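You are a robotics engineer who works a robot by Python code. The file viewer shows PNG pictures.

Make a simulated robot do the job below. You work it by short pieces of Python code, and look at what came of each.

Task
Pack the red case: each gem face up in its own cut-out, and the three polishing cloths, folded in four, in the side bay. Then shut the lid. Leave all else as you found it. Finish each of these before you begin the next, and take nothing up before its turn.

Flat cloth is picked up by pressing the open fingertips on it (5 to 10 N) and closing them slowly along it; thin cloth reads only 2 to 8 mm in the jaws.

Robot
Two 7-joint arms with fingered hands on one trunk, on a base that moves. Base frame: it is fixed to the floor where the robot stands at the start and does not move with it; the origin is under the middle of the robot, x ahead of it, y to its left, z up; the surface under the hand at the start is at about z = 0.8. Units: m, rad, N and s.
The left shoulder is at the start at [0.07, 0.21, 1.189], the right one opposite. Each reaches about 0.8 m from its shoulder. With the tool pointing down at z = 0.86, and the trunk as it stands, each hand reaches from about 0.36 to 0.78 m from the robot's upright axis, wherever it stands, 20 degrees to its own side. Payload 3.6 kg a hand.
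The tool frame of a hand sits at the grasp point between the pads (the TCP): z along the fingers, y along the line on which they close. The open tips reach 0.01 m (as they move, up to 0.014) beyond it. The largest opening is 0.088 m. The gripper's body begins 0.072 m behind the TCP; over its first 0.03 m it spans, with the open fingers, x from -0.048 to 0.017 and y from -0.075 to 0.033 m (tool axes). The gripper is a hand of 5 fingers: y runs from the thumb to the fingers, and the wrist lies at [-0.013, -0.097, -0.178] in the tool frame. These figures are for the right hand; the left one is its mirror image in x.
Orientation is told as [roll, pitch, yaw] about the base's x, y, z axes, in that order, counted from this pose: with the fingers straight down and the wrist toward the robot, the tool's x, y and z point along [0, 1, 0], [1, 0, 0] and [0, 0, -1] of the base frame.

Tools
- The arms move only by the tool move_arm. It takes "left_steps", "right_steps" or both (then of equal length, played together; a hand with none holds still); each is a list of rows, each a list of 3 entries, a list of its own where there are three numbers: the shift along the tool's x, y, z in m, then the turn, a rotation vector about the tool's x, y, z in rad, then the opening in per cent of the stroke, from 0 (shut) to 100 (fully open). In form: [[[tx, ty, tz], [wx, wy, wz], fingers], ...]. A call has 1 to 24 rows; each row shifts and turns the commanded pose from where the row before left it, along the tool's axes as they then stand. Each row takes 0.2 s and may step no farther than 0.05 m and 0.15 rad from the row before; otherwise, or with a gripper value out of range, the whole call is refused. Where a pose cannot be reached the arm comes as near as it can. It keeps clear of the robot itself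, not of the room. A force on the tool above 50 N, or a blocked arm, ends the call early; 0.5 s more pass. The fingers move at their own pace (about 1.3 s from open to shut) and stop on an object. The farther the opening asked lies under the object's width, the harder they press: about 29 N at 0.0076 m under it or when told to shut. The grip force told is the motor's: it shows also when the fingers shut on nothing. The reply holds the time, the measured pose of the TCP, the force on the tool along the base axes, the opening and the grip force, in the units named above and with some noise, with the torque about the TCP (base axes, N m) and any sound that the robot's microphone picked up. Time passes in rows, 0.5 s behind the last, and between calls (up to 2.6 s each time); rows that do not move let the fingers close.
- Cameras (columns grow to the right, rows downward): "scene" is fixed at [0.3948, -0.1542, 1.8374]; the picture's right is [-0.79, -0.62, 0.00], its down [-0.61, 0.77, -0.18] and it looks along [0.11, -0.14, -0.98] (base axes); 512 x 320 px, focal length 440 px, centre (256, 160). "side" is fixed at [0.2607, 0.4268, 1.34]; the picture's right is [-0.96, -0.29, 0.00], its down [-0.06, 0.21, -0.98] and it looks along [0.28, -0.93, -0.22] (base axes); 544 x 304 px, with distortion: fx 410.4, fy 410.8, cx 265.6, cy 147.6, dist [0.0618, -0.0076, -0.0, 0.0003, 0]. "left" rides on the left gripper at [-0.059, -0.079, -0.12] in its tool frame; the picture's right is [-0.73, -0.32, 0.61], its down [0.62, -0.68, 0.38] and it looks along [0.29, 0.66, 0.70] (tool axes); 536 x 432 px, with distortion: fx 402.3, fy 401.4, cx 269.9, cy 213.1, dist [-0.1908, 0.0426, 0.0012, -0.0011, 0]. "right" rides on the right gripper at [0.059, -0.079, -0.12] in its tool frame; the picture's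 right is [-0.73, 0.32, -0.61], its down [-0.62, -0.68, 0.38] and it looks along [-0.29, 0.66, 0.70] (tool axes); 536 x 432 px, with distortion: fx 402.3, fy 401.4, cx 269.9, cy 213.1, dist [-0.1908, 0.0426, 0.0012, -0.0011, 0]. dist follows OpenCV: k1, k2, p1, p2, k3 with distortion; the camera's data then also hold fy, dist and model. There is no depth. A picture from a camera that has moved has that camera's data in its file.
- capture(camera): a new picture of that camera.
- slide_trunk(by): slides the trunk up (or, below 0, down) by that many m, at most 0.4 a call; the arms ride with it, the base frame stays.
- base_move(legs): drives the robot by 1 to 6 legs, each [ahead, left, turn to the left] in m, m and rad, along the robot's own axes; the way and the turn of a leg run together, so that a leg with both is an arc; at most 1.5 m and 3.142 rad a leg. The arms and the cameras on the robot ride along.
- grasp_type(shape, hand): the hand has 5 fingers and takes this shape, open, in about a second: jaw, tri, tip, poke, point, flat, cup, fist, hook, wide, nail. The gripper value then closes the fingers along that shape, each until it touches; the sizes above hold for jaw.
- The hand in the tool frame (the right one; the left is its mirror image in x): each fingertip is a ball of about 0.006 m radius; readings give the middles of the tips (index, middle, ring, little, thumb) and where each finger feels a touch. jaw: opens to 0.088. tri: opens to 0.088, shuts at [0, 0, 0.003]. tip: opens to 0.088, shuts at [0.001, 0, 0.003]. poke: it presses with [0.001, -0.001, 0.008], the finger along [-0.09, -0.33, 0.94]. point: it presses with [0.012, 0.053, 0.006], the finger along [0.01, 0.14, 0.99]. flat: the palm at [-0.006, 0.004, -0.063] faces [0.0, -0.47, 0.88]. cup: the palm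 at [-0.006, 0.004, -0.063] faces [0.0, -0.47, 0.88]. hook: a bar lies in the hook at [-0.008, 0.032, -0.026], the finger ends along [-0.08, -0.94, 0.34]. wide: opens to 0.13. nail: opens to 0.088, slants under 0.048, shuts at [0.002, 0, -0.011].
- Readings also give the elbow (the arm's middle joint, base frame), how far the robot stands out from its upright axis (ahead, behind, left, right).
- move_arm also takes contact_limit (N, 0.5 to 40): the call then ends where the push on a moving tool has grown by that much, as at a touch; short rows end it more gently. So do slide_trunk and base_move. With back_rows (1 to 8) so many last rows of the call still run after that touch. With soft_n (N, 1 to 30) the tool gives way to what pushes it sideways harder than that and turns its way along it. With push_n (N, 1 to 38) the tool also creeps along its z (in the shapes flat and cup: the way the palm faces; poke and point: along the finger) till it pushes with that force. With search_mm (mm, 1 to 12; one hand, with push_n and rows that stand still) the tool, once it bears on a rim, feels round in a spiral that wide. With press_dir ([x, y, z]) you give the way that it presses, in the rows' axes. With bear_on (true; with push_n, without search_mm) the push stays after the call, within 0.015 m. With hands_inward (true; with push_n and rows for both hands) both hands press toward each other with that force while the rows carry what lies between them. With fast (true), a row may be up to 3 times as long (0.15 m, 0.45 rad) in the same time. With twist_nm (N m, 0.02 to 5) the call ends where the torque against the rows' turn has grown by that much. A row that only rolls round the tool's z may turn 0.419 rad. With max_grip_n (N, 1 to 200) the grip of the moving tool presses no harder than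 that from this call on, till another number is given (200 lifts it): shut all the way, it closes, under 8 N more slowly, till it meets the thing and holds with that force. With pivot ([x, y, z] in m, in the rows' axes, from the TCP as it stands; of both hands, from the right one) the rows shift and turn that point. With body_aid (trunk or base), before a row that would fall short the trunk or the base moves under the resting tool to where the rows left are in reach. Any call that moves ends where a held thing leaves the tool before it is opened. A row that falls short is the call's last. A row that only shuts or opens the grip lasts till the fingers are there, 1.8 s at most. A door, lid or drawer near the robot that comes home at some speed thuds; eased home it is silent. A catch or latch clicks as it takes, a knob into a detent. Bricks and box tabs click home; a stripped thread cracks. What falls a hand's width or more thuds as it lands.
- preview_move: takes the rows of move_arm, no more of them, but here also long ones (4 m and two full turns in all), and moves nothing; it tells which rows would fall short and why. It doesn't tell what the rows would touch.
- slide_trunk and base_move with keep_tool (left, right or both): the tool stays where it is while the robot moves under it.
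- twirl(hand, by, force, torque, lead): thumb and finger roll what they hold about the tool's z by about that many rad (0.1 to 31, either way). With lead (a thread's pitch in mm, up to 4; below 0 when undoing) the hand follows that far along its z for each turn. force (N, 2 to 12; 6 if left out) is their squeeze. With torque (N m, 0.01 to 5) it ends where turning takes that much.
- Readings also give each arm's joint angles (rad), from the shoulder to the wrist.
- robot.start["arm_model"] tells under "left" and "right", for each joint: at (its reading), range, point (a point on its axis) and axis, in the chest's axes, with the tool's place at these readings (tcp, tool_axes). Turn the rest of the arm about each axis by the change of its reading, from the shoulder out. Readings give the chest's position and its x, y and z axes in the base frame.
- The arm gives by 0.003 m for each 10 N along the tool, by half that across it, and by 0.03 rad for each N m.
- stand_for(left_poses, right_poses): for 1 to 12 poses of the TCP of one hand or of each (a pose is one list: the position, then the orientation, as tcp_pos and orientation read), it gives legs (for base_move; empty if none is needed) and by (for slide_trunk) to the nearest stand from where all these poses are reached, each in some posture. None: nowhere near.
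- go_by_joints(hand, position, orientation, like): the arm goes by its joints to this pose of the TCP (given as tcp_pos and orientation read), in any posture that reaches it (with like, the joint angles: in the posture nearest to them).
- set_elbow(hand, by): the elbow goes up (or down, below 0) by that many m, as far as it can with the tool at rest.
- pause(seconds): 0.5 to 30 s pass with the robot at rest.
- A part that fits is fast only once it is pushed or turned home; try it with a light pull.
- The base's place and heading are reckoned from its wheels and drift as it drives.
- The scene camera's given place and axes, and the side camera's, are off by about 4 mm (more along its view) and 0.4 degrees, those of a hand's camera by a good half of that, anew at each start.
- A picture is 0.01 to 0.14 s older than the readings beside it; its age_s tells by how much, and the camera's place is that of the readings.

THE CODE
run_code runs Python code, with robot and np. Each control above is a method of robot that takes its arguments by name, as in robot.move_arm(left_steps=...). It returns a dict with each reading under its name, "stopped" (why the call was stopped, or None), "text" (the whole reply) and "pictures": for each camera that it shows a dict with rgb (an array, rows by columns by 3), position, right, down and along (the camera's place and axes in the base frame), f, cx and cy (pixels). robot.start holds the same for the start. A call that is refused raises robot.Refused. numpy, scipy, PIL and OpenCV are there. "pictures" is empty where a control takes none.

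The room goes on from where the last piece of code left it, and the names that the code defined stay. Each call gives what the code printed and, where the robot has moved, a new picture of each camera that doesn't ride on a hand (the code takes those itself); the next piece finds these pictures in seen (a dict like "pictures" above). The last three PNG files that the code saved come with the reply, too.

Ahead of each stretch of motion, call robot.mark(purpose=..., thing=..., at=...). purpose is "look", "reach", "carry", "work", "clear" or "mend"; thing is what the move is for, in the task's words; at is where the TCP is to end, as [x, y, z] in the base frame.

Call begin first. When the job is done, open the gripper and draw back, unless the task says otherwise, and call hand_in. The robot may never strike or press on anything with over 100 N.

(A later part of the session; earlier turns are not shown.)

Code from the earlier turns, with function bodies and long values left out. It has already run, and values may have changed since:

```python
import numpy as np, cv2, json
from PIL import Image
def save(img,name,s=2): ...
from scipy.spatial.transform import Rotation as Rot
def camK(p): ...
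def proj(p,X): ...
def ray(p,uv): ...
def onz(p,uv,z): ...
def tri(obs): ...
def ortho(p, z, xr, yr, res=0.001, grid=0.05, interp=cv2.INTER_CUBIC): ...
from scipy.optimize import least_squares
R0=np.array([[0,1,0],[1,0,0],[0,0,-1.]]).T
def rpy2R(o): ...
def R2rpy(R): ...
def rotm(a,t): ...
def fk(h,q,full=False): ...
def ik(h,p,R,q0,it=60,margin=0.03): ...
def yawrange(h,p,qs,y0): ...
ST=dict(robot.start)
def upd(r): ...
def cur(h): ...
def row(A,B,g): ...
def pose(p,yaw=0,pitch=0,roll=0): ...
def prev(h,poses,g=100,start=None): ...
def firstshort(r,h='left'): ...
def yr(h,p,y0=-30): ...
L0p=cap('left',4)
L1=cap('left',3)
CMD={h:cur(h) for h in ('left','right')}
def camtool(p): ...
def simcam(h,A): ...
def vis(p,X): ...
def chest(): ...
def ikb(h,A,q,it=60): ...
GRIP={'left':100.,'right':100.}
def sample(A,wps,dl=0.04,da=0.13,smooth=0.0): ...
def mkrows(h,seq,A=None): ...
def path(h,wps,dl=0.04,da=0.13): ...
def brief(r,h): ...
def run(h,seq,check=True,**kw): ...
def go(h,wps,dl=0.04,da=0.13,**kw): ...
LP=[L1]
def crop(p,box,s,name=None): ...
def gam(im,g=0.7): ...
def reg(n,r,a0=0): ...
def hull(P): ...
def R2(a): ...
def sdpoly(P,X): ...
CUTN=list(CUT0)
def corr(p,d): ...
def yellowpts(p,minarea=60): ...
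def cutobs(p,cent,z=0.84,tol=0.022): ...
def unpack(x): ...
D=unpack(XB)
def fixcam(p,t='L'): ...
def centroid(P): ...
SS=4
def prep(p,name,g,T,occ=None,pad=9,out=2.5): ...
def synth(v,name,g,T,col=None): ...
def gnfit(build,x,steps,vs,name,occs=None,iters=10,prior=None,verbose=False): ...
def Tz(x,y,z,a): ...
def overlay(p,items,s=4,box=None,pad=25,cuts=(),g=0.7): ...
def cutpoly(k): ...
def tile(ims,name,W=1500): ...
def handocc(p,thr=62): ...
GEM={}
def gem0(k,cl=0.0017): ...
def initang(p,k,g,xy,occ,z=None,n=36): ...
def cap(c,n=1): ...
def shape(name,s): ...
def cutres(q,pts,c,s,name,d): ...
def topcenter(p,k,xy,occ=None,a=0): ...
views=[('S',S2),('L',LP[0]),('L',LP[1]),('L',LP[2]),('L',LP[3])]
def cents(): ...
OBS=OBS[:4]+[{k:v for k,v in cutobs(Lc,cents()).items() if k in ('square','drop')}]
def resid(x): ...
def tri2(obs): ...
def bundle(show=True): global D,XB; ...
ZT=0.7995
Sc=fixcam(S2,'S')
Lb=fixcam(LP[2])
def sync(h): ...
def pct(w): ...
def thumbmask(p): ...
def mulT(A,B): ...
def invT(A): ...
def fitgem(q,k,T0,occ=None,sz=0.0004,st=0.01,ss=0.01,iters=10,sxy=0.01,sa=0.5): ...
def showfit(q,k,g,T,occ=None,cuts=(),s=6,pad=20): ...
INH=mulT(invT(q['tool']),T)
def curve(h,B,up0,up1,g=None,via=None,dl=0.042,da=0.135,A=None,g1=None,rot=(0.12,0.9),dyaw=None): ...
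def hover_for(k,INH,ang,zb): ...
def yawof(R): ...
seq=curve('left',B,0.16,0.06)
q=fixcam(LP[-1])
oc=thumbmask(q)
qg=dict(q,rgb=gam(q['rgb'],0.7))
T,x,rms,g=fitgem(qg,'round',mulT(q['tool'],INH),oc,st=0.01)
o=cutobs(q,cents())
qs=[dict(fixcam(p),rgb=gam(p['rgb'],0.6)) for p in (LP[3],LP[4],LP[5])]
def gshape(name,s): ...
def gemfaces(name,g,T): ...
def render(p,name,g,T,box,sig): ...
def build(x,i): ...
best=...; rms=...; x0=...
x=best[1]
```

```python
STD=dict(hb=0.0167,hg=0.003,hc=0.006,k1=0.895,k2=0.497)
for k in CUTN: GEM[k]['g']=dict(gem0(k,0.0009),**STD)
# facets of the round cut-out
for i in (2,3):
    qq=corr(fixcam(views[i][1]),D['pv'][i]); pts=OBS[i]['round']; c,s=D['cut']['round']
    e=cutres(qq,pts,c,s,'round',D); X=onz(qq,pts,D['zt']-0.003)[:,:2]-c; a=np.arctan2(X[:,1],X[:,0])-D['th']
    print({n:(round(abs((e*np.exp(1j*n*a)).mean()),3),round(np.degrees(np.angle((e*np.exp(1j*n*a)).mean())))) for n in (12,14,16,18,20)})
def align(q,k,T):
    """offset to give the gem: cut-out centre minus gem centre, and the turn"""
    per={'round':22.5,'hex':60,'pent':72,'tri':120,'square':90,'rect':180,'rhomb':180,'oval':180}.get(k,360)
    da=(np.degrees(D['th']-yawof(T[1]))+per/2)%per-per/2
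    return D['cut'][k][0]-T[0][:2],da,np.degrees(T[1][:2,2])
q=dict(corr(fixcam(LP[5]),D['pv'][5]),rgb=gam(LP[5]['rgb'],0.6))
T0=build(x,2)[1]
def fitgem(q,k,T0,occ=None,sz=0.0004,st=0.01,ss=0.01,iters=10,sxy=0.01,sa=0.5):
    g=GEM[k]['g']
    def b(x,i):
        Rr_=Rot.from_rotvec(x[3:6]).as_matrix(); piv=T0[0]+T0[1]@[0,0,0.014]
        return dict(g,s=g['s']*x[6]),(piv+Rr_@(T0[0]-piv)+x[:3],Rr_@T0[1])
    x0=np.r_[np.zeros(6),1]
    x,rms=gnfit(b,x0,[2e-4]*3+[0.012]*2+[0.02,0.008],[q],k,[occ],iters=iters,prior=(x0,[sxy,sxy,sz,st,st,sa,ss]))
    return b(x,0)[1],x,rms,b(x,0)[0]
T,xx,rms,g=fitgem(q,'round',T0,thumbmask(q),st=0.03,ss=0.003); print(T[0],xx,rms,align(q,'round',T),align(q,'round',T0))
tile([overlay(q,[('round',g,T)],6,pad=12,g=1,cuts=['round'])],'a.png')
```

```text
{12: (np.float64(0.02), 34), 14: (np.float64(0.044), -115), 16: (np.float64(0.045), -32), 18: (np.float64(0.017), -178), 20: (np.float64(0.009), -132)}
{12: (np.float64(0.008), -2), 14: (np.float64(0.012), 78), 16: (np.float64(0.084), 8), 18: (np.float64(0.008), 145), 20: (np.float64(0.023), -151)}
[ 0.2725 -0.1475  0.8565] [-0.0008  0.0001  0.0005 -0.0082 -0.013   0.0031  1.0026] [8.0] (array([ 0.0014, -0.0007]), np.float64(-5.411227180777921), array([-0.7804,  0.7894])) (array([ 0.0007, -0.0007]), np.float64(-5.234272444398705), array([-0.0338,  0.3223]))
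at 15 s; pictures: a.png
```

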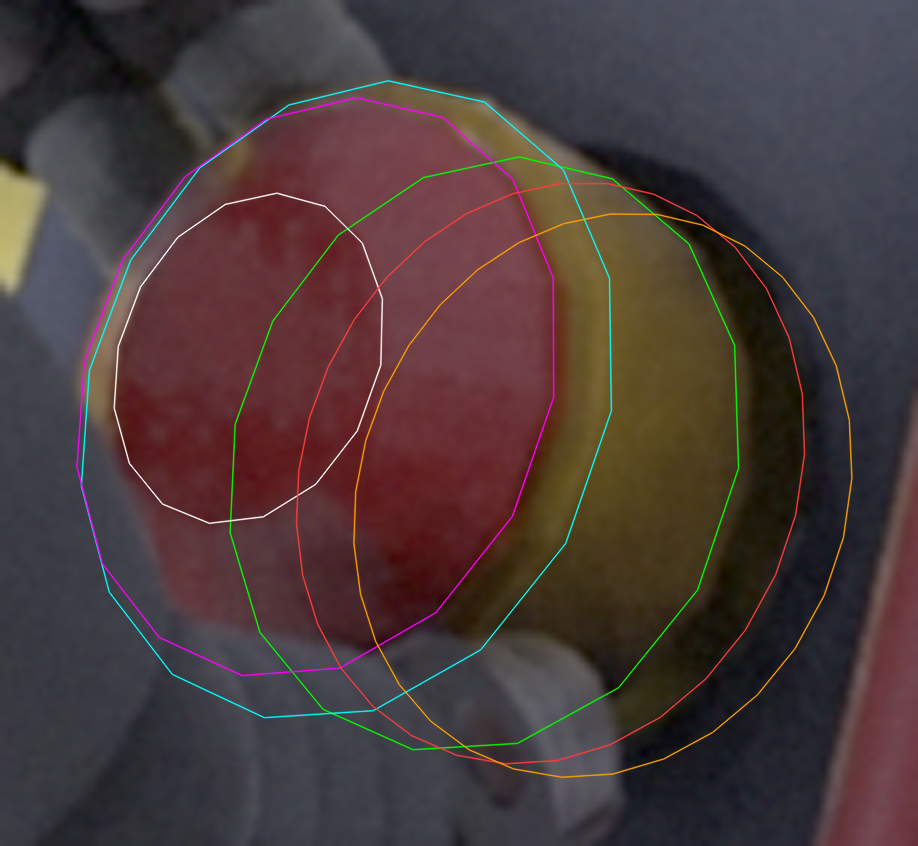

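```python
def insert(k,T,q,zend=0.8390,da=None,dxy=None,lim=4,level=False):
    d,a,tl=align(q,k,T); a=a if da is None else da; d=d if dxy is None else np.array(dxy)
    sync('left'); A=CMD['left']; Rz=Rot.from_euler('z',np.radians(a)).as_matrix()
    if level:
        n=T[1][:,2]; ax=np.cross(n,[0,0,1]); Rz=Rz@Rot.from_rotvec(ax).as_matrix()
    def at(z): return (np.r_[T[0][:2]+d,z]+Rz@(A[0]-T[0]),Rz@A[1])
    z1=min(T[0][2],0.852)
    seq=path('left',[at(z1)],da=0.1)+[(at(z),0) for z in np.linspace(z1,zend,5)[1:]]
    robot.mark(purpose='carry',thing=NAME[k],at=[float(v) for v in seq[-1][0][0]])
    r=run('left',seq,contact_limit=lim)
    print('gem bottom z',round(T[0][2]+cur('left')[0][2]-A[0][2],4)); return r
NAME={'round':'red round gem','hex':'blue hexagonal gem','trap':'brown trapezoid gem','rect':'teal oblong gem','drop':'pink drop gem','square':'purple square gem','pent':'yellow pentagonal gem','tri':'triangular gem','half':'half-moon gem','oval':'oval gem','rhomb':'rhombic gem'}
r=insert('round',T,q)
LP.append(cap('left',3)); q2=fixcam(LP[-1])
Image.fromarray(overlay(q2,[('round',g,mulT(q2['tool'],mulT(invT(q['tool']),T)))],6,pad=30,g=0.55,cuts=['round'])).save('a.png')
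```

```text
left t 16.5 pos [ 0.2754 -0.1475  0.8604] rpy [ -0.2   0.1 -44.2] err mm [0.6 0.  4.7] deg [0.2 0.1 0.3] F [-0.3, 0.3, -0.7] w 0.0347 gf 10.3 stop stopped in row 5 (left hand): the force on the tool changed by as much as was asked; the commanded pose now lies on the row's line, as far along as the tool got
    ['left_touch: [[-0.0062, 0.0202, 0.0032], [0.0059, 0.0189, 0.0033], -, -, [-0.0003, -0.0208, 0.002]]', "left joints allow a turn about the tool's z of: [0.698, -1.745]", "stopped in row 5 (left hand): the force on the tool changed by as much as was asked; the commanded pose now lies on the row's line, as far along as the tool got"]
gem bottom z 0.8437
at 16 s; pictures: scene, side, a.png
```

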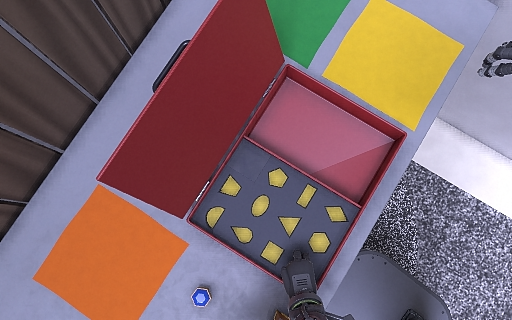

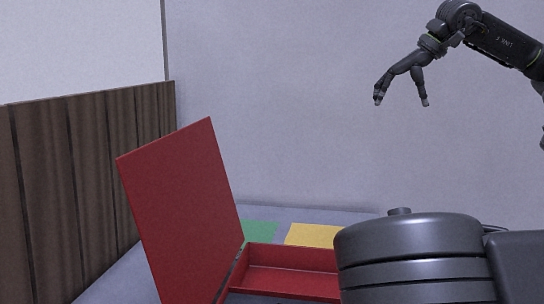

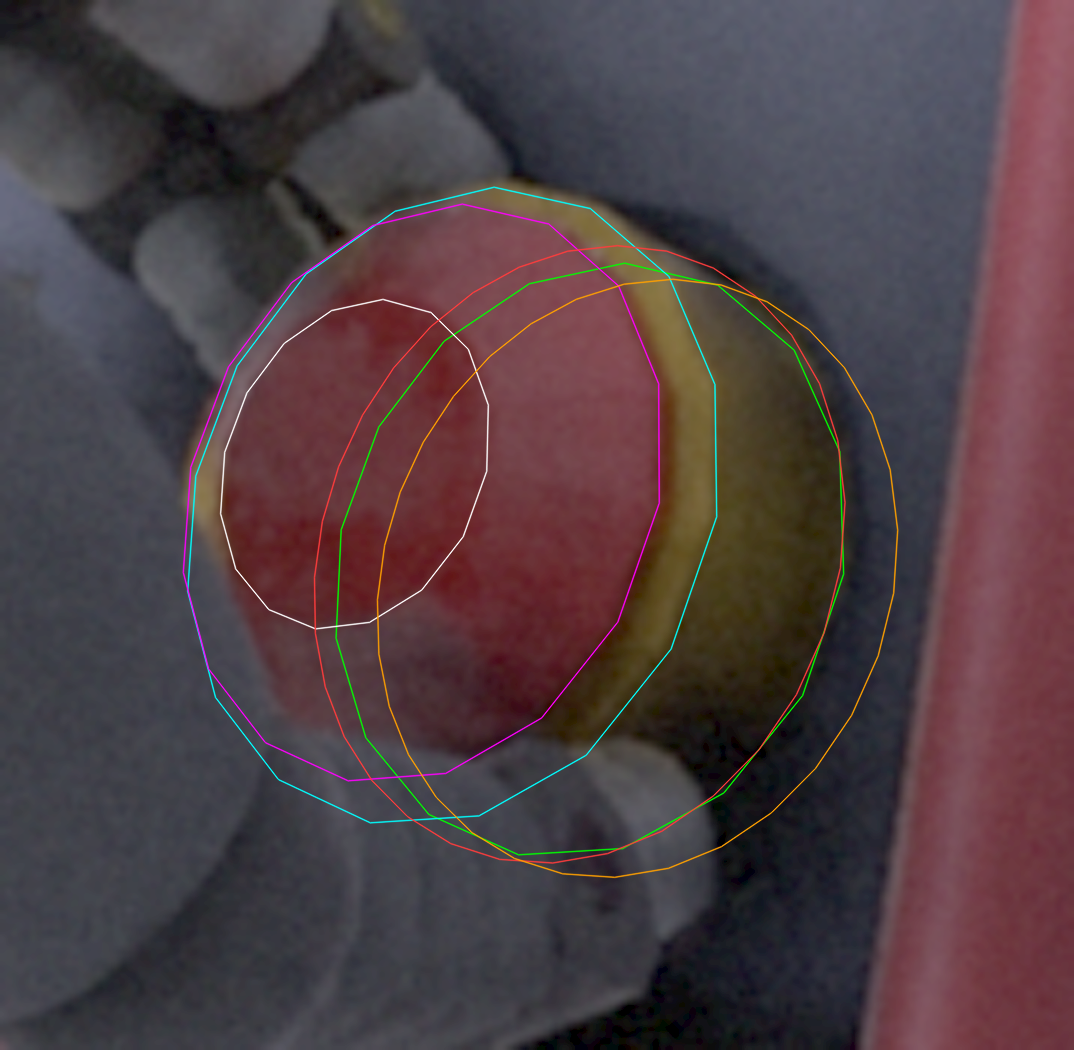

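```python
sync('left')
robot.mark(purpose='clear',thing=NAME['round'],at=[float(v) for v in CMD['left'][0]+[0,0,0.03]])
r=run('left',[(CMD['left'],pct(0.046))])
print(r['left_fingertips'])
LP.append(cap('left',3)); q2=fixcam(LP[-1]); qg=dict(q2,rgb=gam(q2['rgb'],0.6))
c=D['cut']['round'][0]; Ts=Tz(c[0],c[1],D['zt']-D['dep'],D['th'])
Image.fromarray(overlay(q2,[('round',GEM['round']['g'],Ts)],6,pad=30,g=0.55)).save('a.png')
save(gam(LP[-1]['rgb']),'l1.png',2)
```

```text
left t 18.1 pos [ 0.2753 -0.1475  0.8607] rpy [ -0.2   0.1 -44.2] err mm [-0.1  0.   0.3] deg [0. 0. 0.] F [-0.2, 0.1, -0.5] w 0.0457 gf 0.2 stop None
    ['left_mean force: [-0.16, 0.27, -0.48]', 'right_mean force: [0.35, -0.37, -0.04]', "left joints allow a turn about the tool's z of: [0.698, -1.745]"]
[[-0.0088, 0.0292, 0.003], [0.0061, 0.0282, 0.003], [0.0209, -0.0047, -0.0529], [0.0314, -0.0052, -0.0574], [0.0002, -0.0306, 0.0014]]
at 18 s; pictures: scene, side, a.png, l1.png
```

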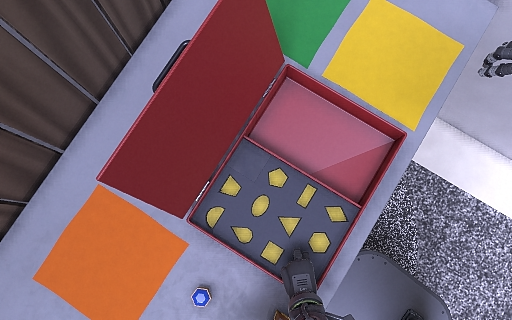

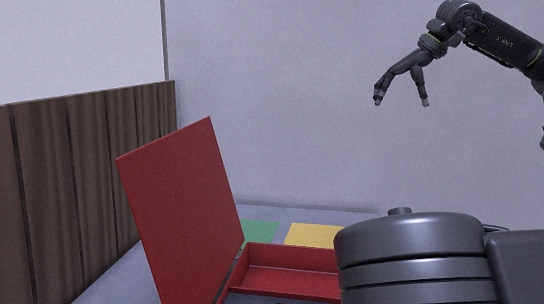

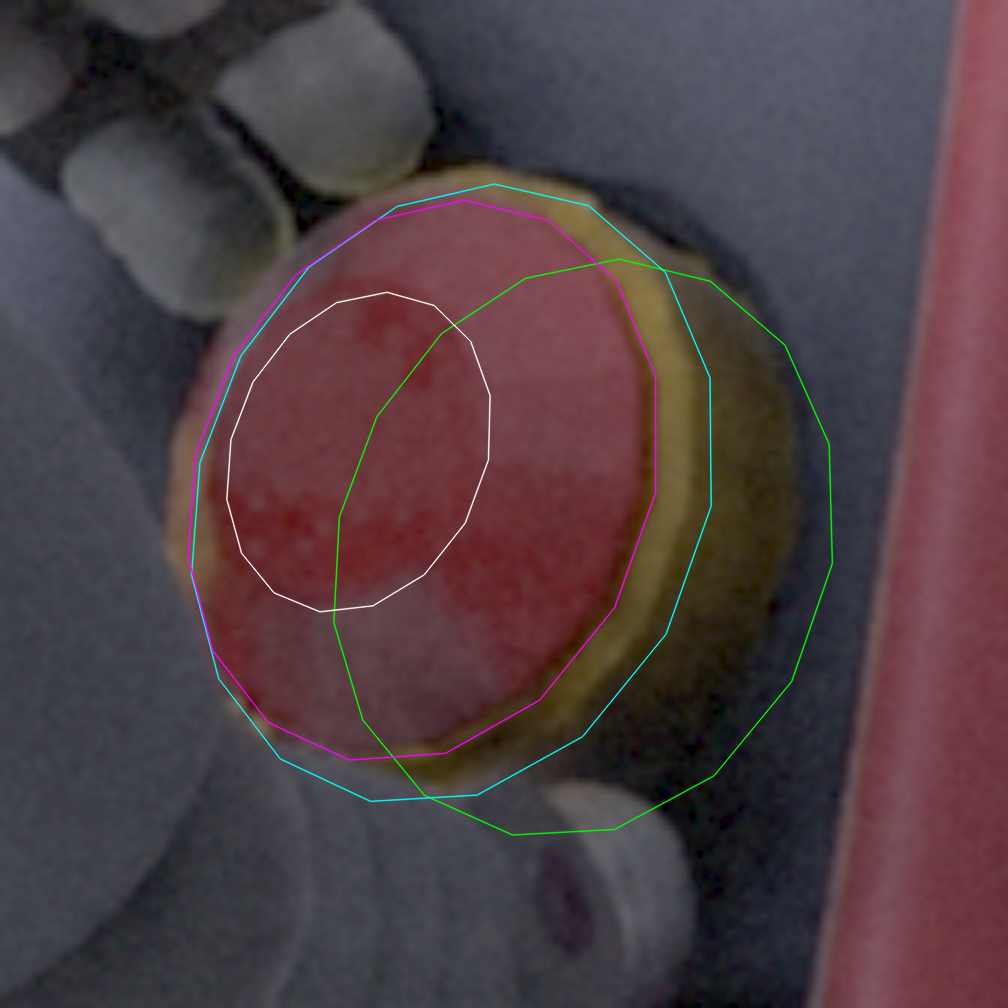

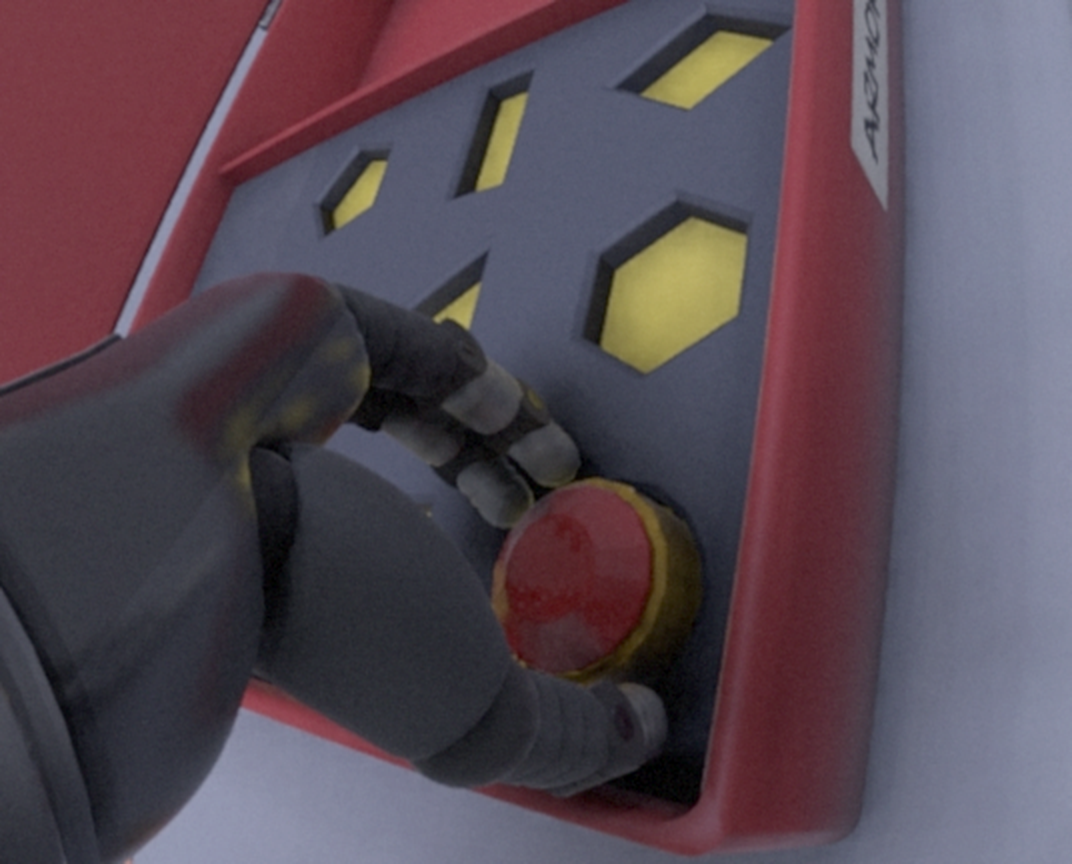

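```python
DONE=['round']
def localize(p,skip=(),verbose=True):
    q=fixcam(p); o=cutobs(q,cents()); oo={}
    for k,pts in o.items():
        if k in DONE or k in skip: continue
        e=cutres(q,pts,*D['cut'][k],k,D); good=np.abs(e)<3.5
        if good.mean()>0.45 and good.sum()>20: oo[k]=pts[good]
    if not oo:
        if verbose: print('no cut-outs seen')
        return q,oo
    f=lambda d:np.concatenate([cutres(corr(q,d),pts,*D['cut'][k],k,D)/0.35*0.4 for k,pts in oo.items()]+[d/np.array([.0006]*3+[.0015]*3)])
    s=least_squares(f,np.zeros(6),loss='cauchy',x_scale=0.001)
    qq=corr(q,s.x)
    if verbose: print('localize',list(oo),np.round(s.x*1000,2),'rms',round(np.std(s.fun),2))
    return qq,oo
def checkseat(p,k,q=None,occ=True):
    q=q or localize(p)[0]; qg=dict(q,rgb=gam(q['rgb'],0.6)); c=D['cut'][k][0]; Ts=Tz(c[0],c[1],D['zt']-D['dep']+0.001,D['th'])
    T,xx,rms,g=fitgem(qg,k,Ts,thumbmask(q) if occ else None,sz=0.004,st=0.05,ss=0.001,sxy=0.0002,sa=0.05,iters=12)
    print(k,'seat: z',round(T[0][2],4),'offset',np.round((T[0][:2]-c)*1000,1),'turn/tilt',align(q,k,T)[1:],rms)
    return overlay(qg,[(k,g,T)],5,pad=15,g=1)
im=checkseat(LP[-1],'round')
q=fixcam(LP[5]); A=q['tool']
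def onplane_tool(q,uv,x):
    c,Dr=ray(q,uv); A=q['tool']; c=A[1].T@(c-A[0]); d=A[1].T@Dr[0]; return c+d*(x-c[0])/d[0]
for nm,uv,xx in (('DIP',(538/2,415/2),-0.014),('PIP',(470/2,352/2),-0.017),('thumbIP',(620/2,700/2),-0.007)): print(nm,onplane_tool(q,uv,xx))
qa=fixcam(LP[1]); ql=fixcam(L1); th=D['th']
def uvz(X): return np.r_[R2(-th)@X[:2],X[2]]
X,e=tri([(Sc,(551/3-.33,658/3-.33)),(qa,(560/2,344/2)),(ql,(679/2,595/2))]); print('lid low left',uvz(X),e)
X,e=tri([(Sc,(289/3-.33,538/3-.33)),(ql,(328/2,279/2)),(fixcam(L0p),(598/2,226/2))]); print('lid top left',uvz(X),e)
X,e=tri([(Sc,(180+385/6-.4,130+38/6-.4)),(qa,(880/2,133/2)),(ql,(934/2,391/2)),(q,(277/2,139/2))]); print('divider back',uvz(X),e)
tile([im],'a.png')
```

```text
localize ['rhomb', 'rect', 'pent', 'hex', 'tri'] [0.22 0.21 0.53 0.6  0.62 0.54] rms 0.31
round seat: z 0.8401 offset [ 0.8 -0.5] turn/tilt (np.float64(0.8053143397575226), array([-1.8002,  0.96  ])) [8.9]
DIP [-0.014   0.0295 -0.0069]
PIP [-0.017   0.0304 -0.0307]
thumbIP [-0.007  -0.0333 -0.011 ]
lid low left [ 0.5346 -0.1375  0.875 ] [array([-0. , -0.4]), array([-0.5,  0.2]), array([0.3, 0.3])]
lid top left [ 0.6367 -0.1448  1.1791] [array([ 0.1, -8.3]), array([-8.9, 16.8]), array([ 8.3, -8. ])]
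divider back [ 0.523  -0.3646  0.8585] [array([0.2, 0.4]), array([-0.1, -0.4]), array([ 0.5, -0.8]), array([-0.1,  1. ])]
at 18 s; pictures: a.png
```

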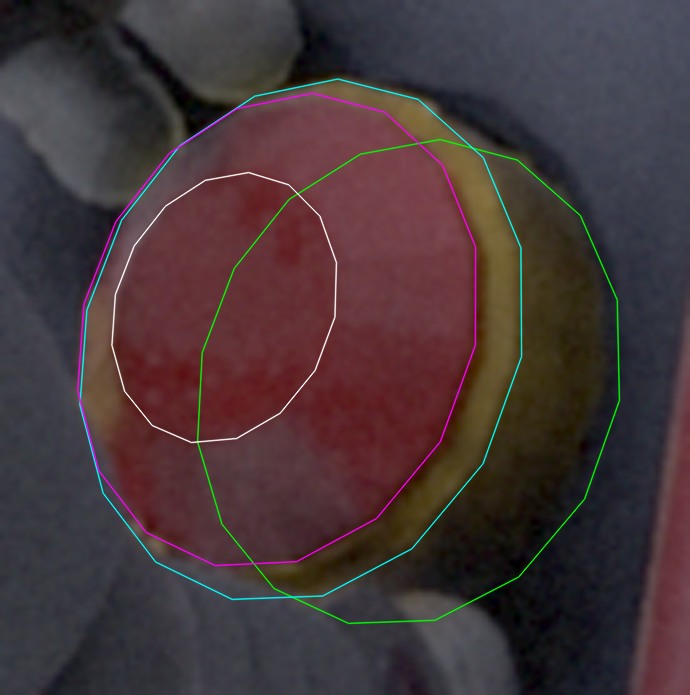

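```python
def refit_table(k,p,xy,a,occ='hand',free=False):
    q=fixcam(p); qg=dict(q,rgb=gam(q['rgb'],0.7)); oc=(handocc(q) if occ=='hand' else occ)
    T,xx,rms,g=fitgem(qg,k,Tz(xy[0],xy[1],ZT,a),oc,sz=0.0003,st=0.001,ss=0.015,iters=12)
    GEM[k]['T']=T; GEM[k]['gfit']=g; print(k,T[0],round(np.degrees(yawof(T[1])),1),'scale',round(xx[6],3),rms)
    return overlay(qg,[(k,g,T)],5,pad=12,g=1)
for k in ('hex','trap','rect','drop','square','pent'):
    x=GEM[k]['x']; X=onz(Lb,proj(corr(LP[2],np.array([0.0014,-0.0009,-0.0011,0.002,0,-0.0034])),[x[0],x[1],x[2]+0.012])[0],ZT+0.012)[0]
    refit_table(k,LP[2],X,x[3])
ZG=0.8166
def grasp_pose(k,phi,off=(0,0),z=None):
    """phi: direction of the tool's y in the gem's frame (deg); off: TCP in the gem's frame"""
    T=GEM[k]['T']; a=yawof(T[1]); p=T[0][:2]+R2(a)@np.array(off); return pose([p[0],p[1],z or ZG],np.degrees(a)+phi)
def reach(k,phi,w,off=(0,0),zh=0.855,up0=0.11,up1=0.06,dyaw=None,via=None):
    sync('left'); G=grasp_pose(k,phi,off); B=(np.r_[G[0][:2],zh],G[1])
    robot.mark(purpose='reach',thing=NAME[k],at=[float(v) for v in G[0]])
    seq=curve('left',B,up0,up1,g1=pct(w),dyaw=None if dyaw is None else dyaw,via=via,rot=(0.2,0.92))
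    r=run('left',seq)
    if r is None: return None
    LP.append(cap('left',4)); return LP[-1]
p=reach('hex',-60,0.054)
im=refit_table('hex',p,GEM['hex']['T'][0],yawof(GEM['hex']['T'][1]),occ=thumbmask(fixcam(p)))
tile([gam(p['rgb']),im],'a.png')
```

```text
hex [0.4134 0.0364 0.7998] 2.0 scale 0.98 [6.5]
trap [ 0.2403 -0.0334  0.7995] 19.7 scale 0.972 [7.0]
rect [0.3289 0.0917 0.7995] 141.4 scale 0.974 [11.0]
drop [0.407  0.1351 0.7996] 10.6 scale 0.994 [6.5]
square [0.3999 0.2798 0.7994] 63.2 scale 0.979 [6.9]
pent [0.2469 0.1128 0.7995] 46.2 scale 0.974 [8.0]
left t 20.4 pos [0.4142 0.036  0.8555] rpy [  0.3   0.1 -58.1] err mm [ 0.8 -0.4  0.5] deg [ 0.2 -0.2 -0.1] F [0.3, 0.5, -0.1] w 0.0529 gf 0.0 stop None
    ["left joints allow a turn about the tool's z of: [1.396, 0.0]"]
Traceback (most recent call last):
  File "code27", line 22, in <module>
    im=refit_table('hex',p,GEM['hex']['T'][0],yawof(GEM['hex']['T'][1]),occ=thumbmask(fixcam(p)))
  File "code27", line 3, in refit_table
    q=fixcam(p); qg=dict(q,rgb=gam(q['rgb'],0.7)); oc=(handocc(q) if occ=='hand' else occ)
                                                                     ^^^^^^^^^^^
ValueError: The truth value of an array with more than one element is ambiguous. Use a.any() or a.all()
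at 20 s; pictures: scene, side
```

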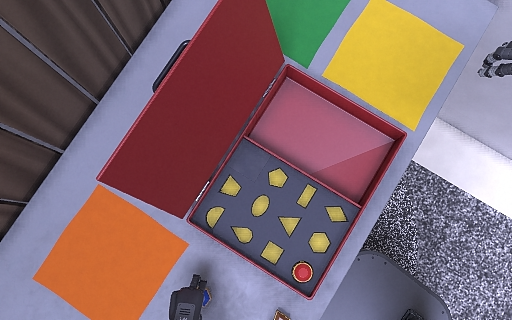

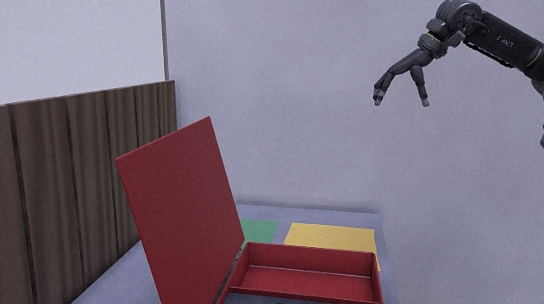

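```python
def refit_table(k,p,xy,a,occ=None):
    q=fixcam(p); qg=dict(q,rgb=gam(q['rgb'],0.7)); oc=handocc(q) if occ is None else occ
    T,xx,rms,g=fitgem(qg,k,Tz(xy[0],xy[1],ZT,a),oc,sz=0.0003,st=0.001,ss=0.015,iters=12)
    GEM[k]['T']=T; GEM[k]['gfit']=g; print(k,T[0],round(np.degrees(yawof(T[1])),1),'scale',round(xx[6],3),rms)
    return overlay(qg,[(k,g,T)],5,pad=12,g=1)
def look(k,p): 
    im=refit_table(k,p,GEM[k]['T'][0],yawof(GEM[k]['T'][1]),occ=thumbmask(fixcam(p))); tile([gam(p['rgb']),im],'a.png')
look('hex',p); print(ST['left_joint angles'],ST['left_elbow'])
```

```text
hex [0.4137 0.0357 0.7994] 1.9 scale 1.001 [5.9]
[1.539, 0.897, -2.046, 1.634, 1.852, -0.468, -0.515] [0.166, 0.278, 1.172]
at 20 s; pictures: a.png
```

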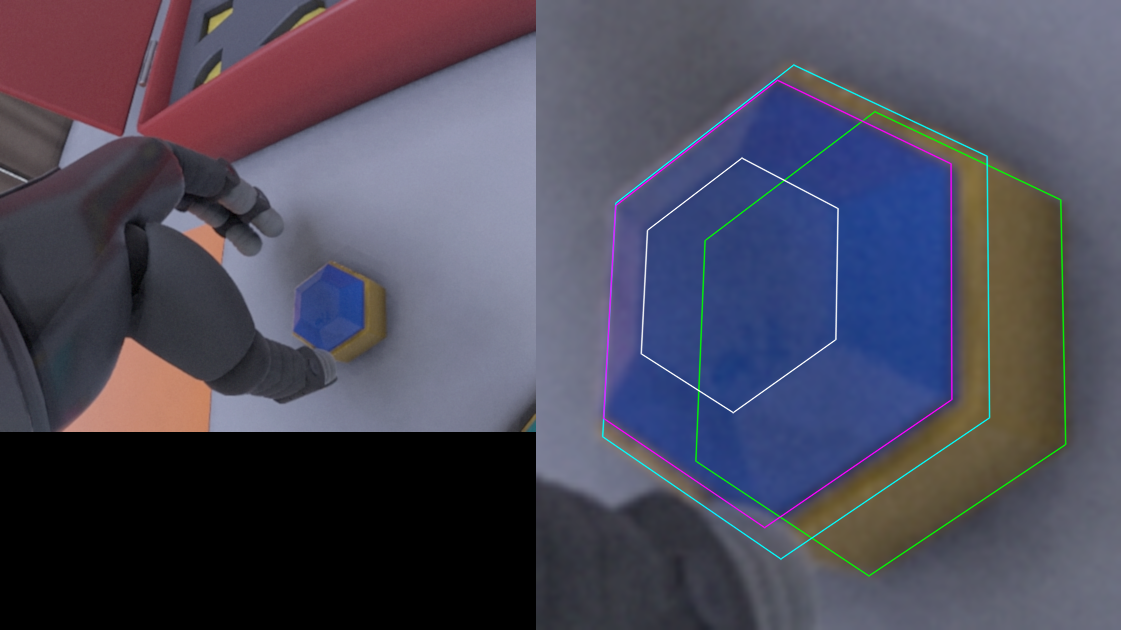

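```python
def grasp(k,phi,off=(0,0),z=None,f=10):
    global INH
    sync('left'); G=grasp_pose(k,phi,off,z); A=CMD['left']
    mid=(np.r_[G[0][:2],min(A[0][2],G[0][2]+0.015)],G[1])
    seq=path('left',[mid,G],dl=0.03)
    seq+=[(G,GRIP['left']),(G,0)]
    r=run('left',seq,max_grip_n=f)
    print(r['left_fingertips'])
    LP.append(cap('left',4)); q=fixcam(LP[-1]); qg=dict(q,rgb=gam(q['rgb'],0.6))
    T,xx,rms,g=fitgem(qg,k,GEM[k]['T'],thumbmask(q),sz=0.0003,st=0.01,ss=0.004,iters=12)
    INH=mulT(invT(q['tool']),T); print('in hand',INH[0]*1000,'moved',xx[:3]*1000,np.degrees(xx[3:6]),rms)
    return overlay(qg,[(k,g,T)],4,pad=15,g=1), r
PER={'round':22.5,'hex':60,'pent':72,'tri':120,'square':90,'rect':180,'rhomb':180,'oval':180}
def place_pose(k,yaw_want,zb=0.856):
    per=PER.get(k,360); best=None
    R_lv=Rot.from_euler('z',yawof(R0@INH[1])).as_matrix(); INl=(INH[0],R0.T@R_lv)
    for n in range(-8,9):
        B=hover_for(k,INl,D['th']+np.radians(per*n),zb); y=np.degrees(R2rpy(B[1])[2]); e=abs((y-yaw_want+180)%360-180)
        if best is None or e<best[0]: best=(e,B)
    return best[1]
def carry(k,yaw_want,up0=0.16,up1=0.07,via=None,dyaw=None,show=False,rot=(0.15,0.88)):
    B=place_pose(k,yaw_want); sync('left')
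    seq=curve('left',B,up0,up1,via=via,dyaw=dyaw,rot=rot)
    # clearance over the case's left wall
    for (p,R),g in seq:
        u,v=R2(-D['th'])@p[:2]
        if -0.175<v<-0.085 and 0.17<u<0.56 and p[2]<0.895 and not (v<-0.168): print('LOW at wall',p); return None
    if show: print(np.array([np.r_[s[0][0],np.degrees(R2rpy(s[0][1]))] for s in seq])); return
    robot.mark(purpose='carry',thing=NAME[k],at=[float(v) for v in B[0]-[0,0,0.013]])
    return run('left',seq)
def aim(k):
    global Tg,qv,gg
    LP.append(cap('left',5)); qv,oo=localize(LP[-1],skip=(k,)); qg=dict(qv,rgb=gam(qv['rgb'],0.6))
    T0=mulT(qv['tool'],INH); q0_=fixcam(LP[-1])
    # same camera-relative pose in the localized camera
    Kc=lambda q:(np.array(q['position']),camK(q)[2].T)
    T0=mulT(Kc(qv),mulT(invT(Kc(q0_)),T0))
    Tg,xx,rms,gg=fitgem(qg,k,T0,thumbmask(q0_),sz=0.0004,st=0.025,ss=0.004,iters=12)
    print('gem',Tg[0],'shift in hand',xx[:3]*1000,np.degrees(xx[3:6]),rms); d,a,t=align(qv,k,Tg); print('correct by',d*1000,round(a,1),'tilt',t)
    return overlay(qg,[(k,gg,Tg)],5,pad=20,g=1,cuts=[k])
im0,r=grasp('hex',-60)
if r['left_gripper_force']>6 and r['left_grip_width']>0.03:
    r=carry('hex',-54)
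    if r: tile([im0,aim('hex'),gam(LP[-1]['rgb'])],'a.png',1900)
```

```text
left t 23.0 pos [0.4135 0.0355 0.8168] rpy [ -0.1  -0.4 -58.1] err mm [-0.2 -0.2  0.2] deg [-0.4 -0.1  0. ] F [0.0, 0.3, -0.1] w 0.0344 gf 10.0 stop None
    ['left_mean force: [0.15, 0.46, -0.11]', 'left_touch: [[-0.0071, 0.0184, 0.0032], [0.0076, 0.0192, 0.003], -, -, [0.0003, -0.0211, 0.0032]]', 'right_mean force: [0.43, -0.67, 0.02]', "left joints allow a turn about the tool's z of: [1.222, 0.0]"]
[[-0.0073, 0.0228, 0.0034], [0.0083, 0.0231, 0.0032], [0.0214, -0.0061, -0.0509], [0.0297, -0.0061, -0.0565], [0.0, -0.0247, 0.0034]]
in hand [ 0.5677 -1.1687 16.8362] moved [-0.595   0.9113  0.5303] [ 0.2304 -1.0874  0.8383] [8.7]
left t 26.4 pos [ 0.2826 -0.223   0.8725] rpy [  0.    0.3 -54.8] err mm [ 0.3  0.3 -0.3] deg [ 0.2  0.2 -0.4] F [0.0, 0.0, -0.2] w 0.034 gf 10.2 stop None
    ['left_touch: [[-0.0071, 0.0188, 0.0035], [0.0067, 0.0195, 0.0031], -, -, [0.0009, -0.0207, 0.0028]]', "left joints allow a turn about the tool's z of: [0.524, -1.92]"]
localize ['rhomb', 'drop', 'square'] [ 0.08  0.13  0.62  0.53  0.24 -0.46] rms 0.2
gem [ 0.2833 -0.2218  0.8552] shift in hand [ 0.2459 -0.0752  0.0778] [-0.3217 -1.2172 -0.9662] [8.6]
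correct by [-1.1656 -0.2144] 1.4 tilt [-2.0229 -0.616 ]
at 26 s; pictures: scene, side, a.png
```

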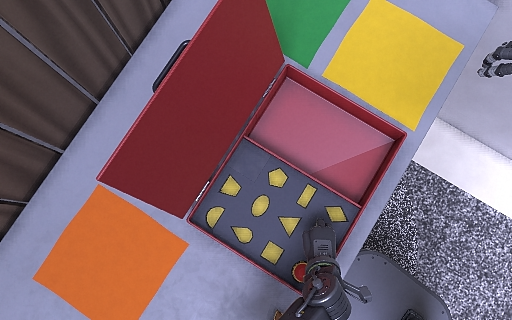

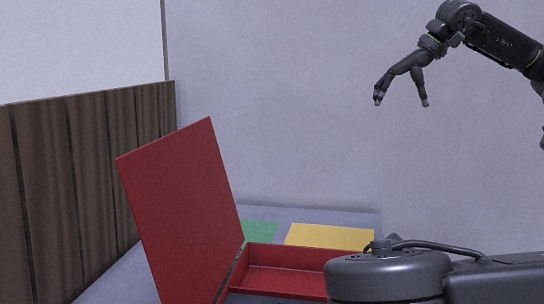

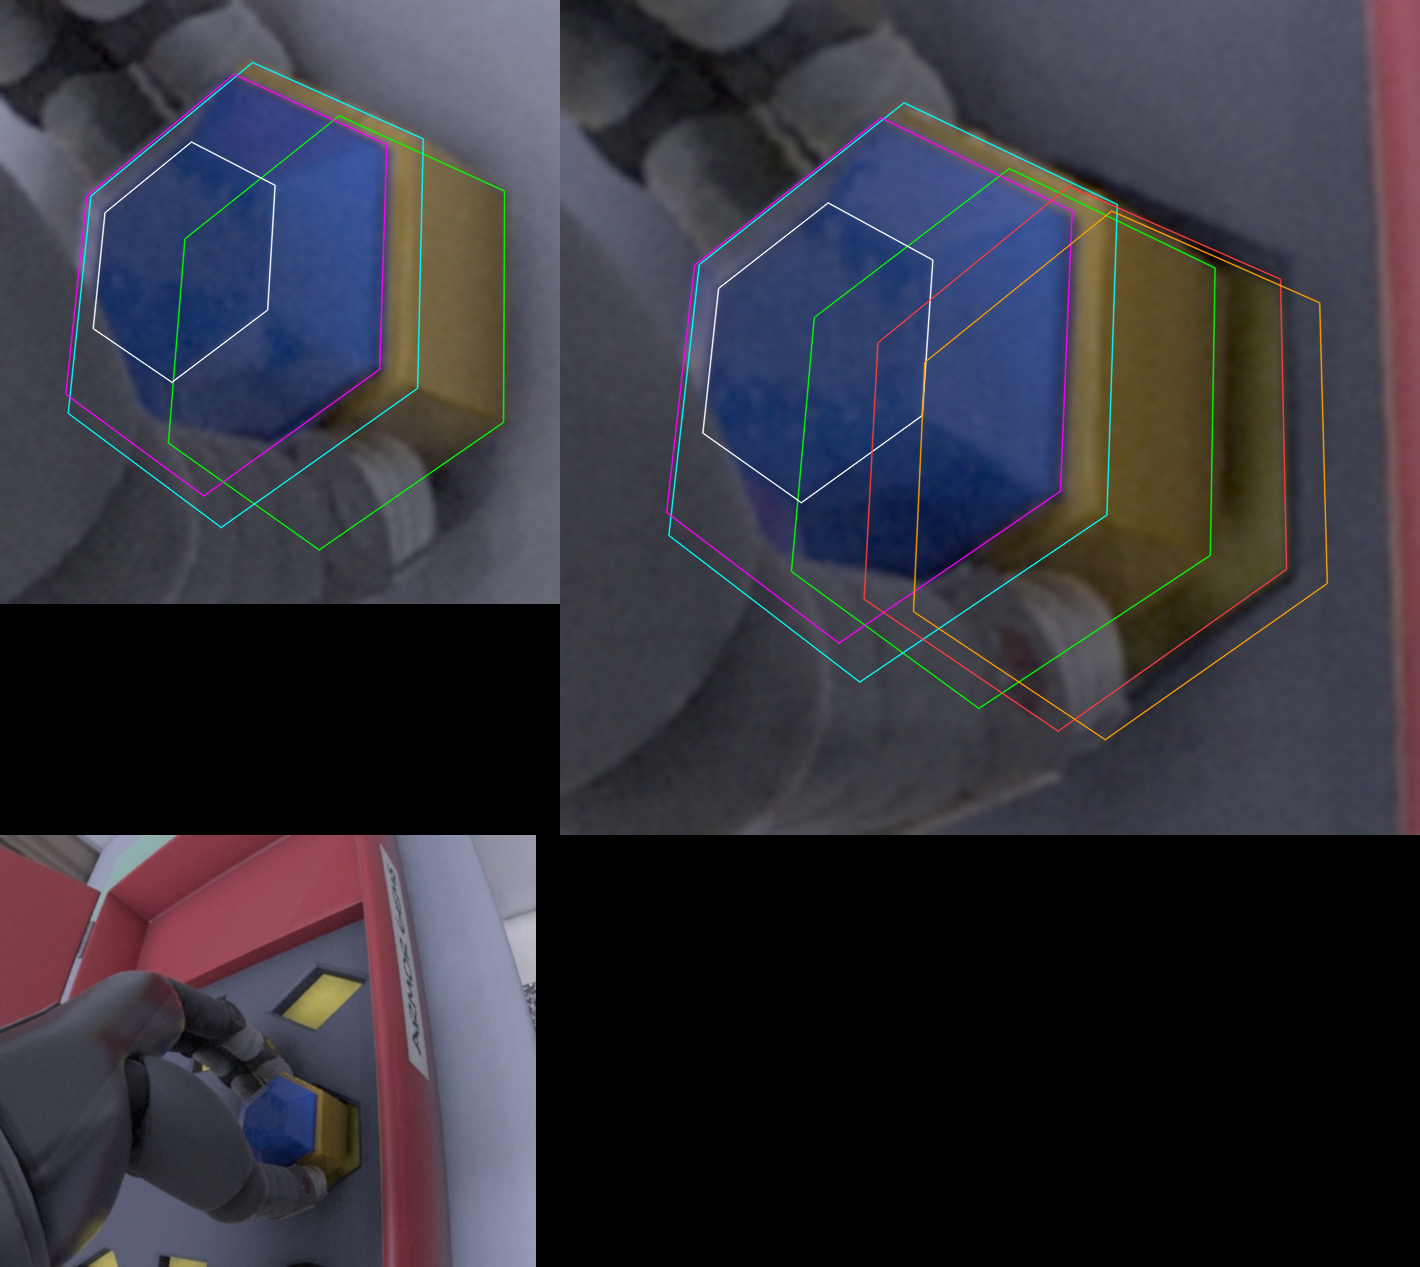

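```python
def insert(k,T,q,zend=0.8428,da=None,dxy=None,lim=5,level=False):
    d,a,tl=align(q,k,T); a=a if da is None else da; d=d if dxy is None else np.array(dxy)
    sync('left'); A=CMD['left']; Rz=Rot.from_euler('z',np.radians(a)).as_matrix()
    if level:
        n=T[1][:,2]; ax=np.cross(n,[0,0,1]); Rz=Rz@Rot.from_rotvec(ax).as_matrix()
    def at(z): return (np.r_[T[0][:2]+d,z]+Rz@(A[0]-T[0]),Rz@A[1])
    z1=min(T[0][2],0.8525)
    seq=path('left',[at(z1)],da=0.1)+[(at(z),0) for z in np.linspace(z1,zend,4)[1:]]
    robot.mark(purpose='carry',thing=NAME[k],at=[float(v) for v in seq[-1][0][0]])
    r=run('left',seq,contact_limit=lim); zb=T[0][2]+cur('left')[0][2]-A[0][2]
    print('gem bottom z',round(zb,4)); return r,zb
def release(k,extra=0.010,shift=(0,0,0)):
    sync('left'); w=ST['left_grip_width']
    robot.mark(purpose='clear',thing=NAME[k],at=[float(v) for v in CMD['left'][0]+[0,0,0.03]])
    r=run('left',[((CMD['left'][0]+np.array(shift),CMD['left'][1]),pct(w+extra))]); DONE.append(k)
    LP.append(cap('left',4)); return checkseat(LP[-1],k)
r,zb=insert('hex',Tg,qv,dxy=(-0.0006,-0.0002),da=1.0)
if zb<0.8445: tile([release('hex'),gam(LP[-1]['rgb'])],'a.png')
```

```text
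left t 27.7 pos [ 0.2816 -0.2233  0.8602] rpy [  0.    0.4 -53.8] err mm [-0.4 -0.1  0.1] deg [0.1 0.1 0. ] F [-0.1, 0.0, 0.5] w 0.034 gf 9.9 stop None
    ['left_touch: [[-0.007, 0.0185, 0.0039], [0.0073, 0.019, 0.0027], -, -, [0.0012, -0.021, 0.0023]]', "left joints allow a turn about the tool's z of: [0.524, -1.92]"]
gem bottom z 0.8429
left t 29.4 pos [ 0.2817 -0.2233  0.8603] rpy [  0.    0.4 -53.8] err mm [0.1 0.  0.1] deg [0. 0. 0.] F [0.0, 0.0, 1.1] w 0.0443 gf 0.0 stop None
    ['left_mean force: [0.22, -0.17, 0.09]', 'left_touch: [-, [0.0109, 0.0272, 0.0097], -, -, -]', 'right_mean force: [-0.03, -0.6, 0.07]', "left joints allow a turn about the tool's z of: [0.524, -1.92]"]
localize ['rhomb', 'rect', 'drop', 'square'] [ 0.24  0.22  0.36  0.3   0.81 -0.79] rms 0.44
hex seat: z 0.8404 offset [ 2.4 -0.4] turn/tilt (np.float64(-0.5646717496876548), array([-6.7326,  0.3702])) [10.0]
at 29 s; pictures: scene, side, a.png
```

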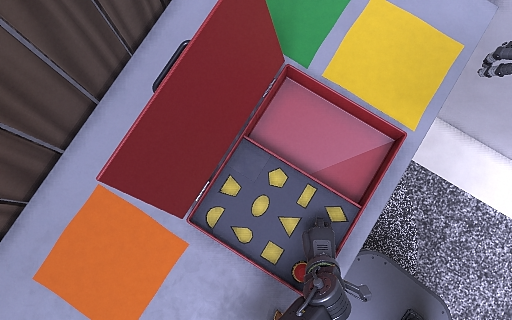

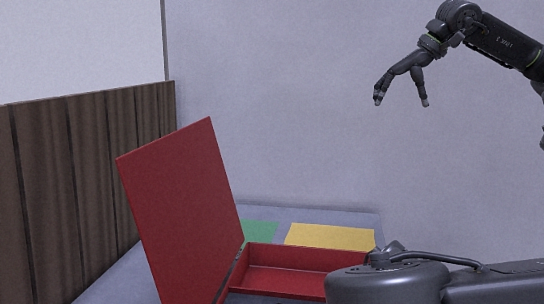

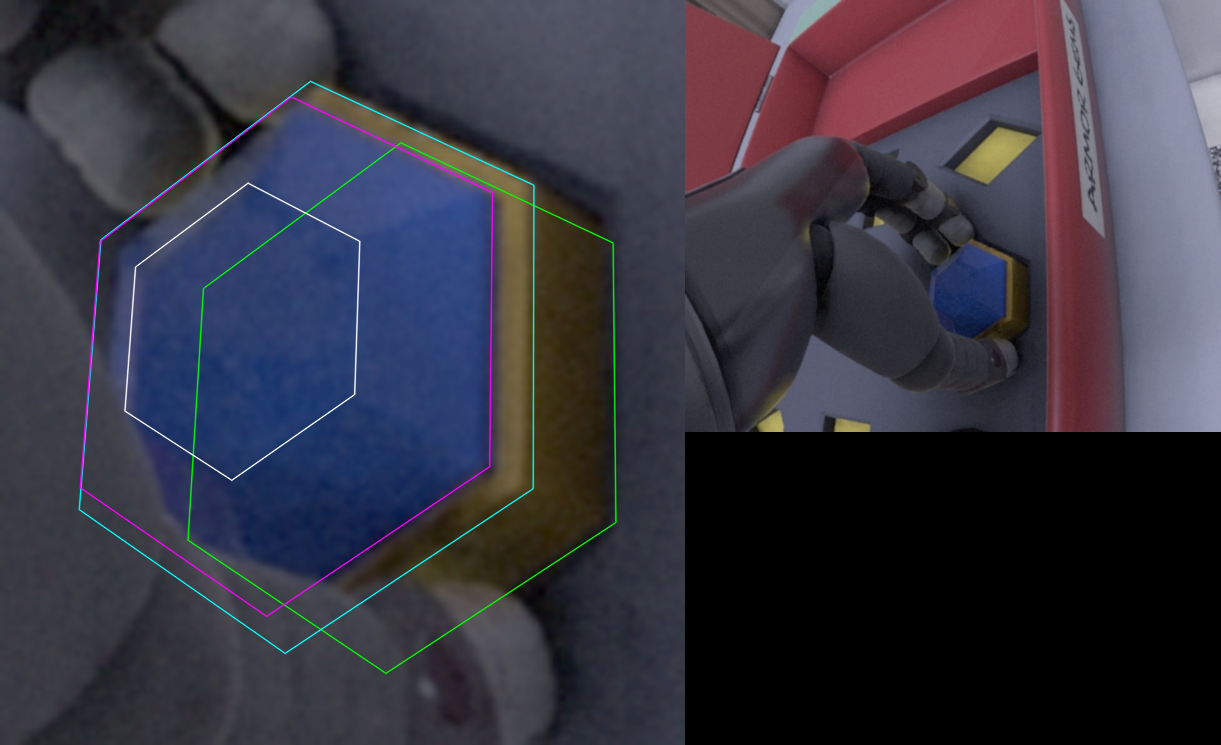

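```python
def checkseat(p,k,q=None,occ=True,s=5):
    q=q or localize(p,verbose=False)[0]; qg=dict(q,rgb=gam(q['rgb'],0.6)); c=D['cut'][k][0]; hid=0.0066
    g0=GEM[k]['g']; GEM[k]['g']=dict(g0,hb=g0['hb']-hid)
    try: T,xx,rms,g=fitgem(qg,k,Tz(c[0],c[1],D['zt']-D['dep']+hid,D['th']),thumbmask(q) if occ is True else occ,sz=0.004,st=0.05,ss=0.001,sxy=0.0002,sa=0.05,iters=12)
    finally: GEM[k]['g']=g0
    print(k,'seat: z',round(T[0][2]-hid,4),'offset',np.round((T[0][:2]-c)*1000,1),'turn/tilt',np.round(align(q,k,T)[1],1),np.round(align(q,k,T)[2],1),rms)
    return overlay(qg,[(k,g,T)],s,pad=15,g=1)
ims=[checkseat(LP[-1],'hex'),checkseat(LP[7],'round')]
tile(ims,'a.png')
save(gam(ortho(fixcam(LP[1]),0.812,(0.15,0.5),(-0.05,0.45),res=0.0005)),'b.png',1)
```

```text
hex seat: z 0.8388 offset [ 0.4 -0.5] turn/tilt -0.5 [-1.4  1. ] [8.4]
round seat: z 0.8402 offset [ 0.2 -0.2] turn/tilt 0.7 [-1.   1.1] [8.0]
at 29 s; pictures: a.png, b.png
```

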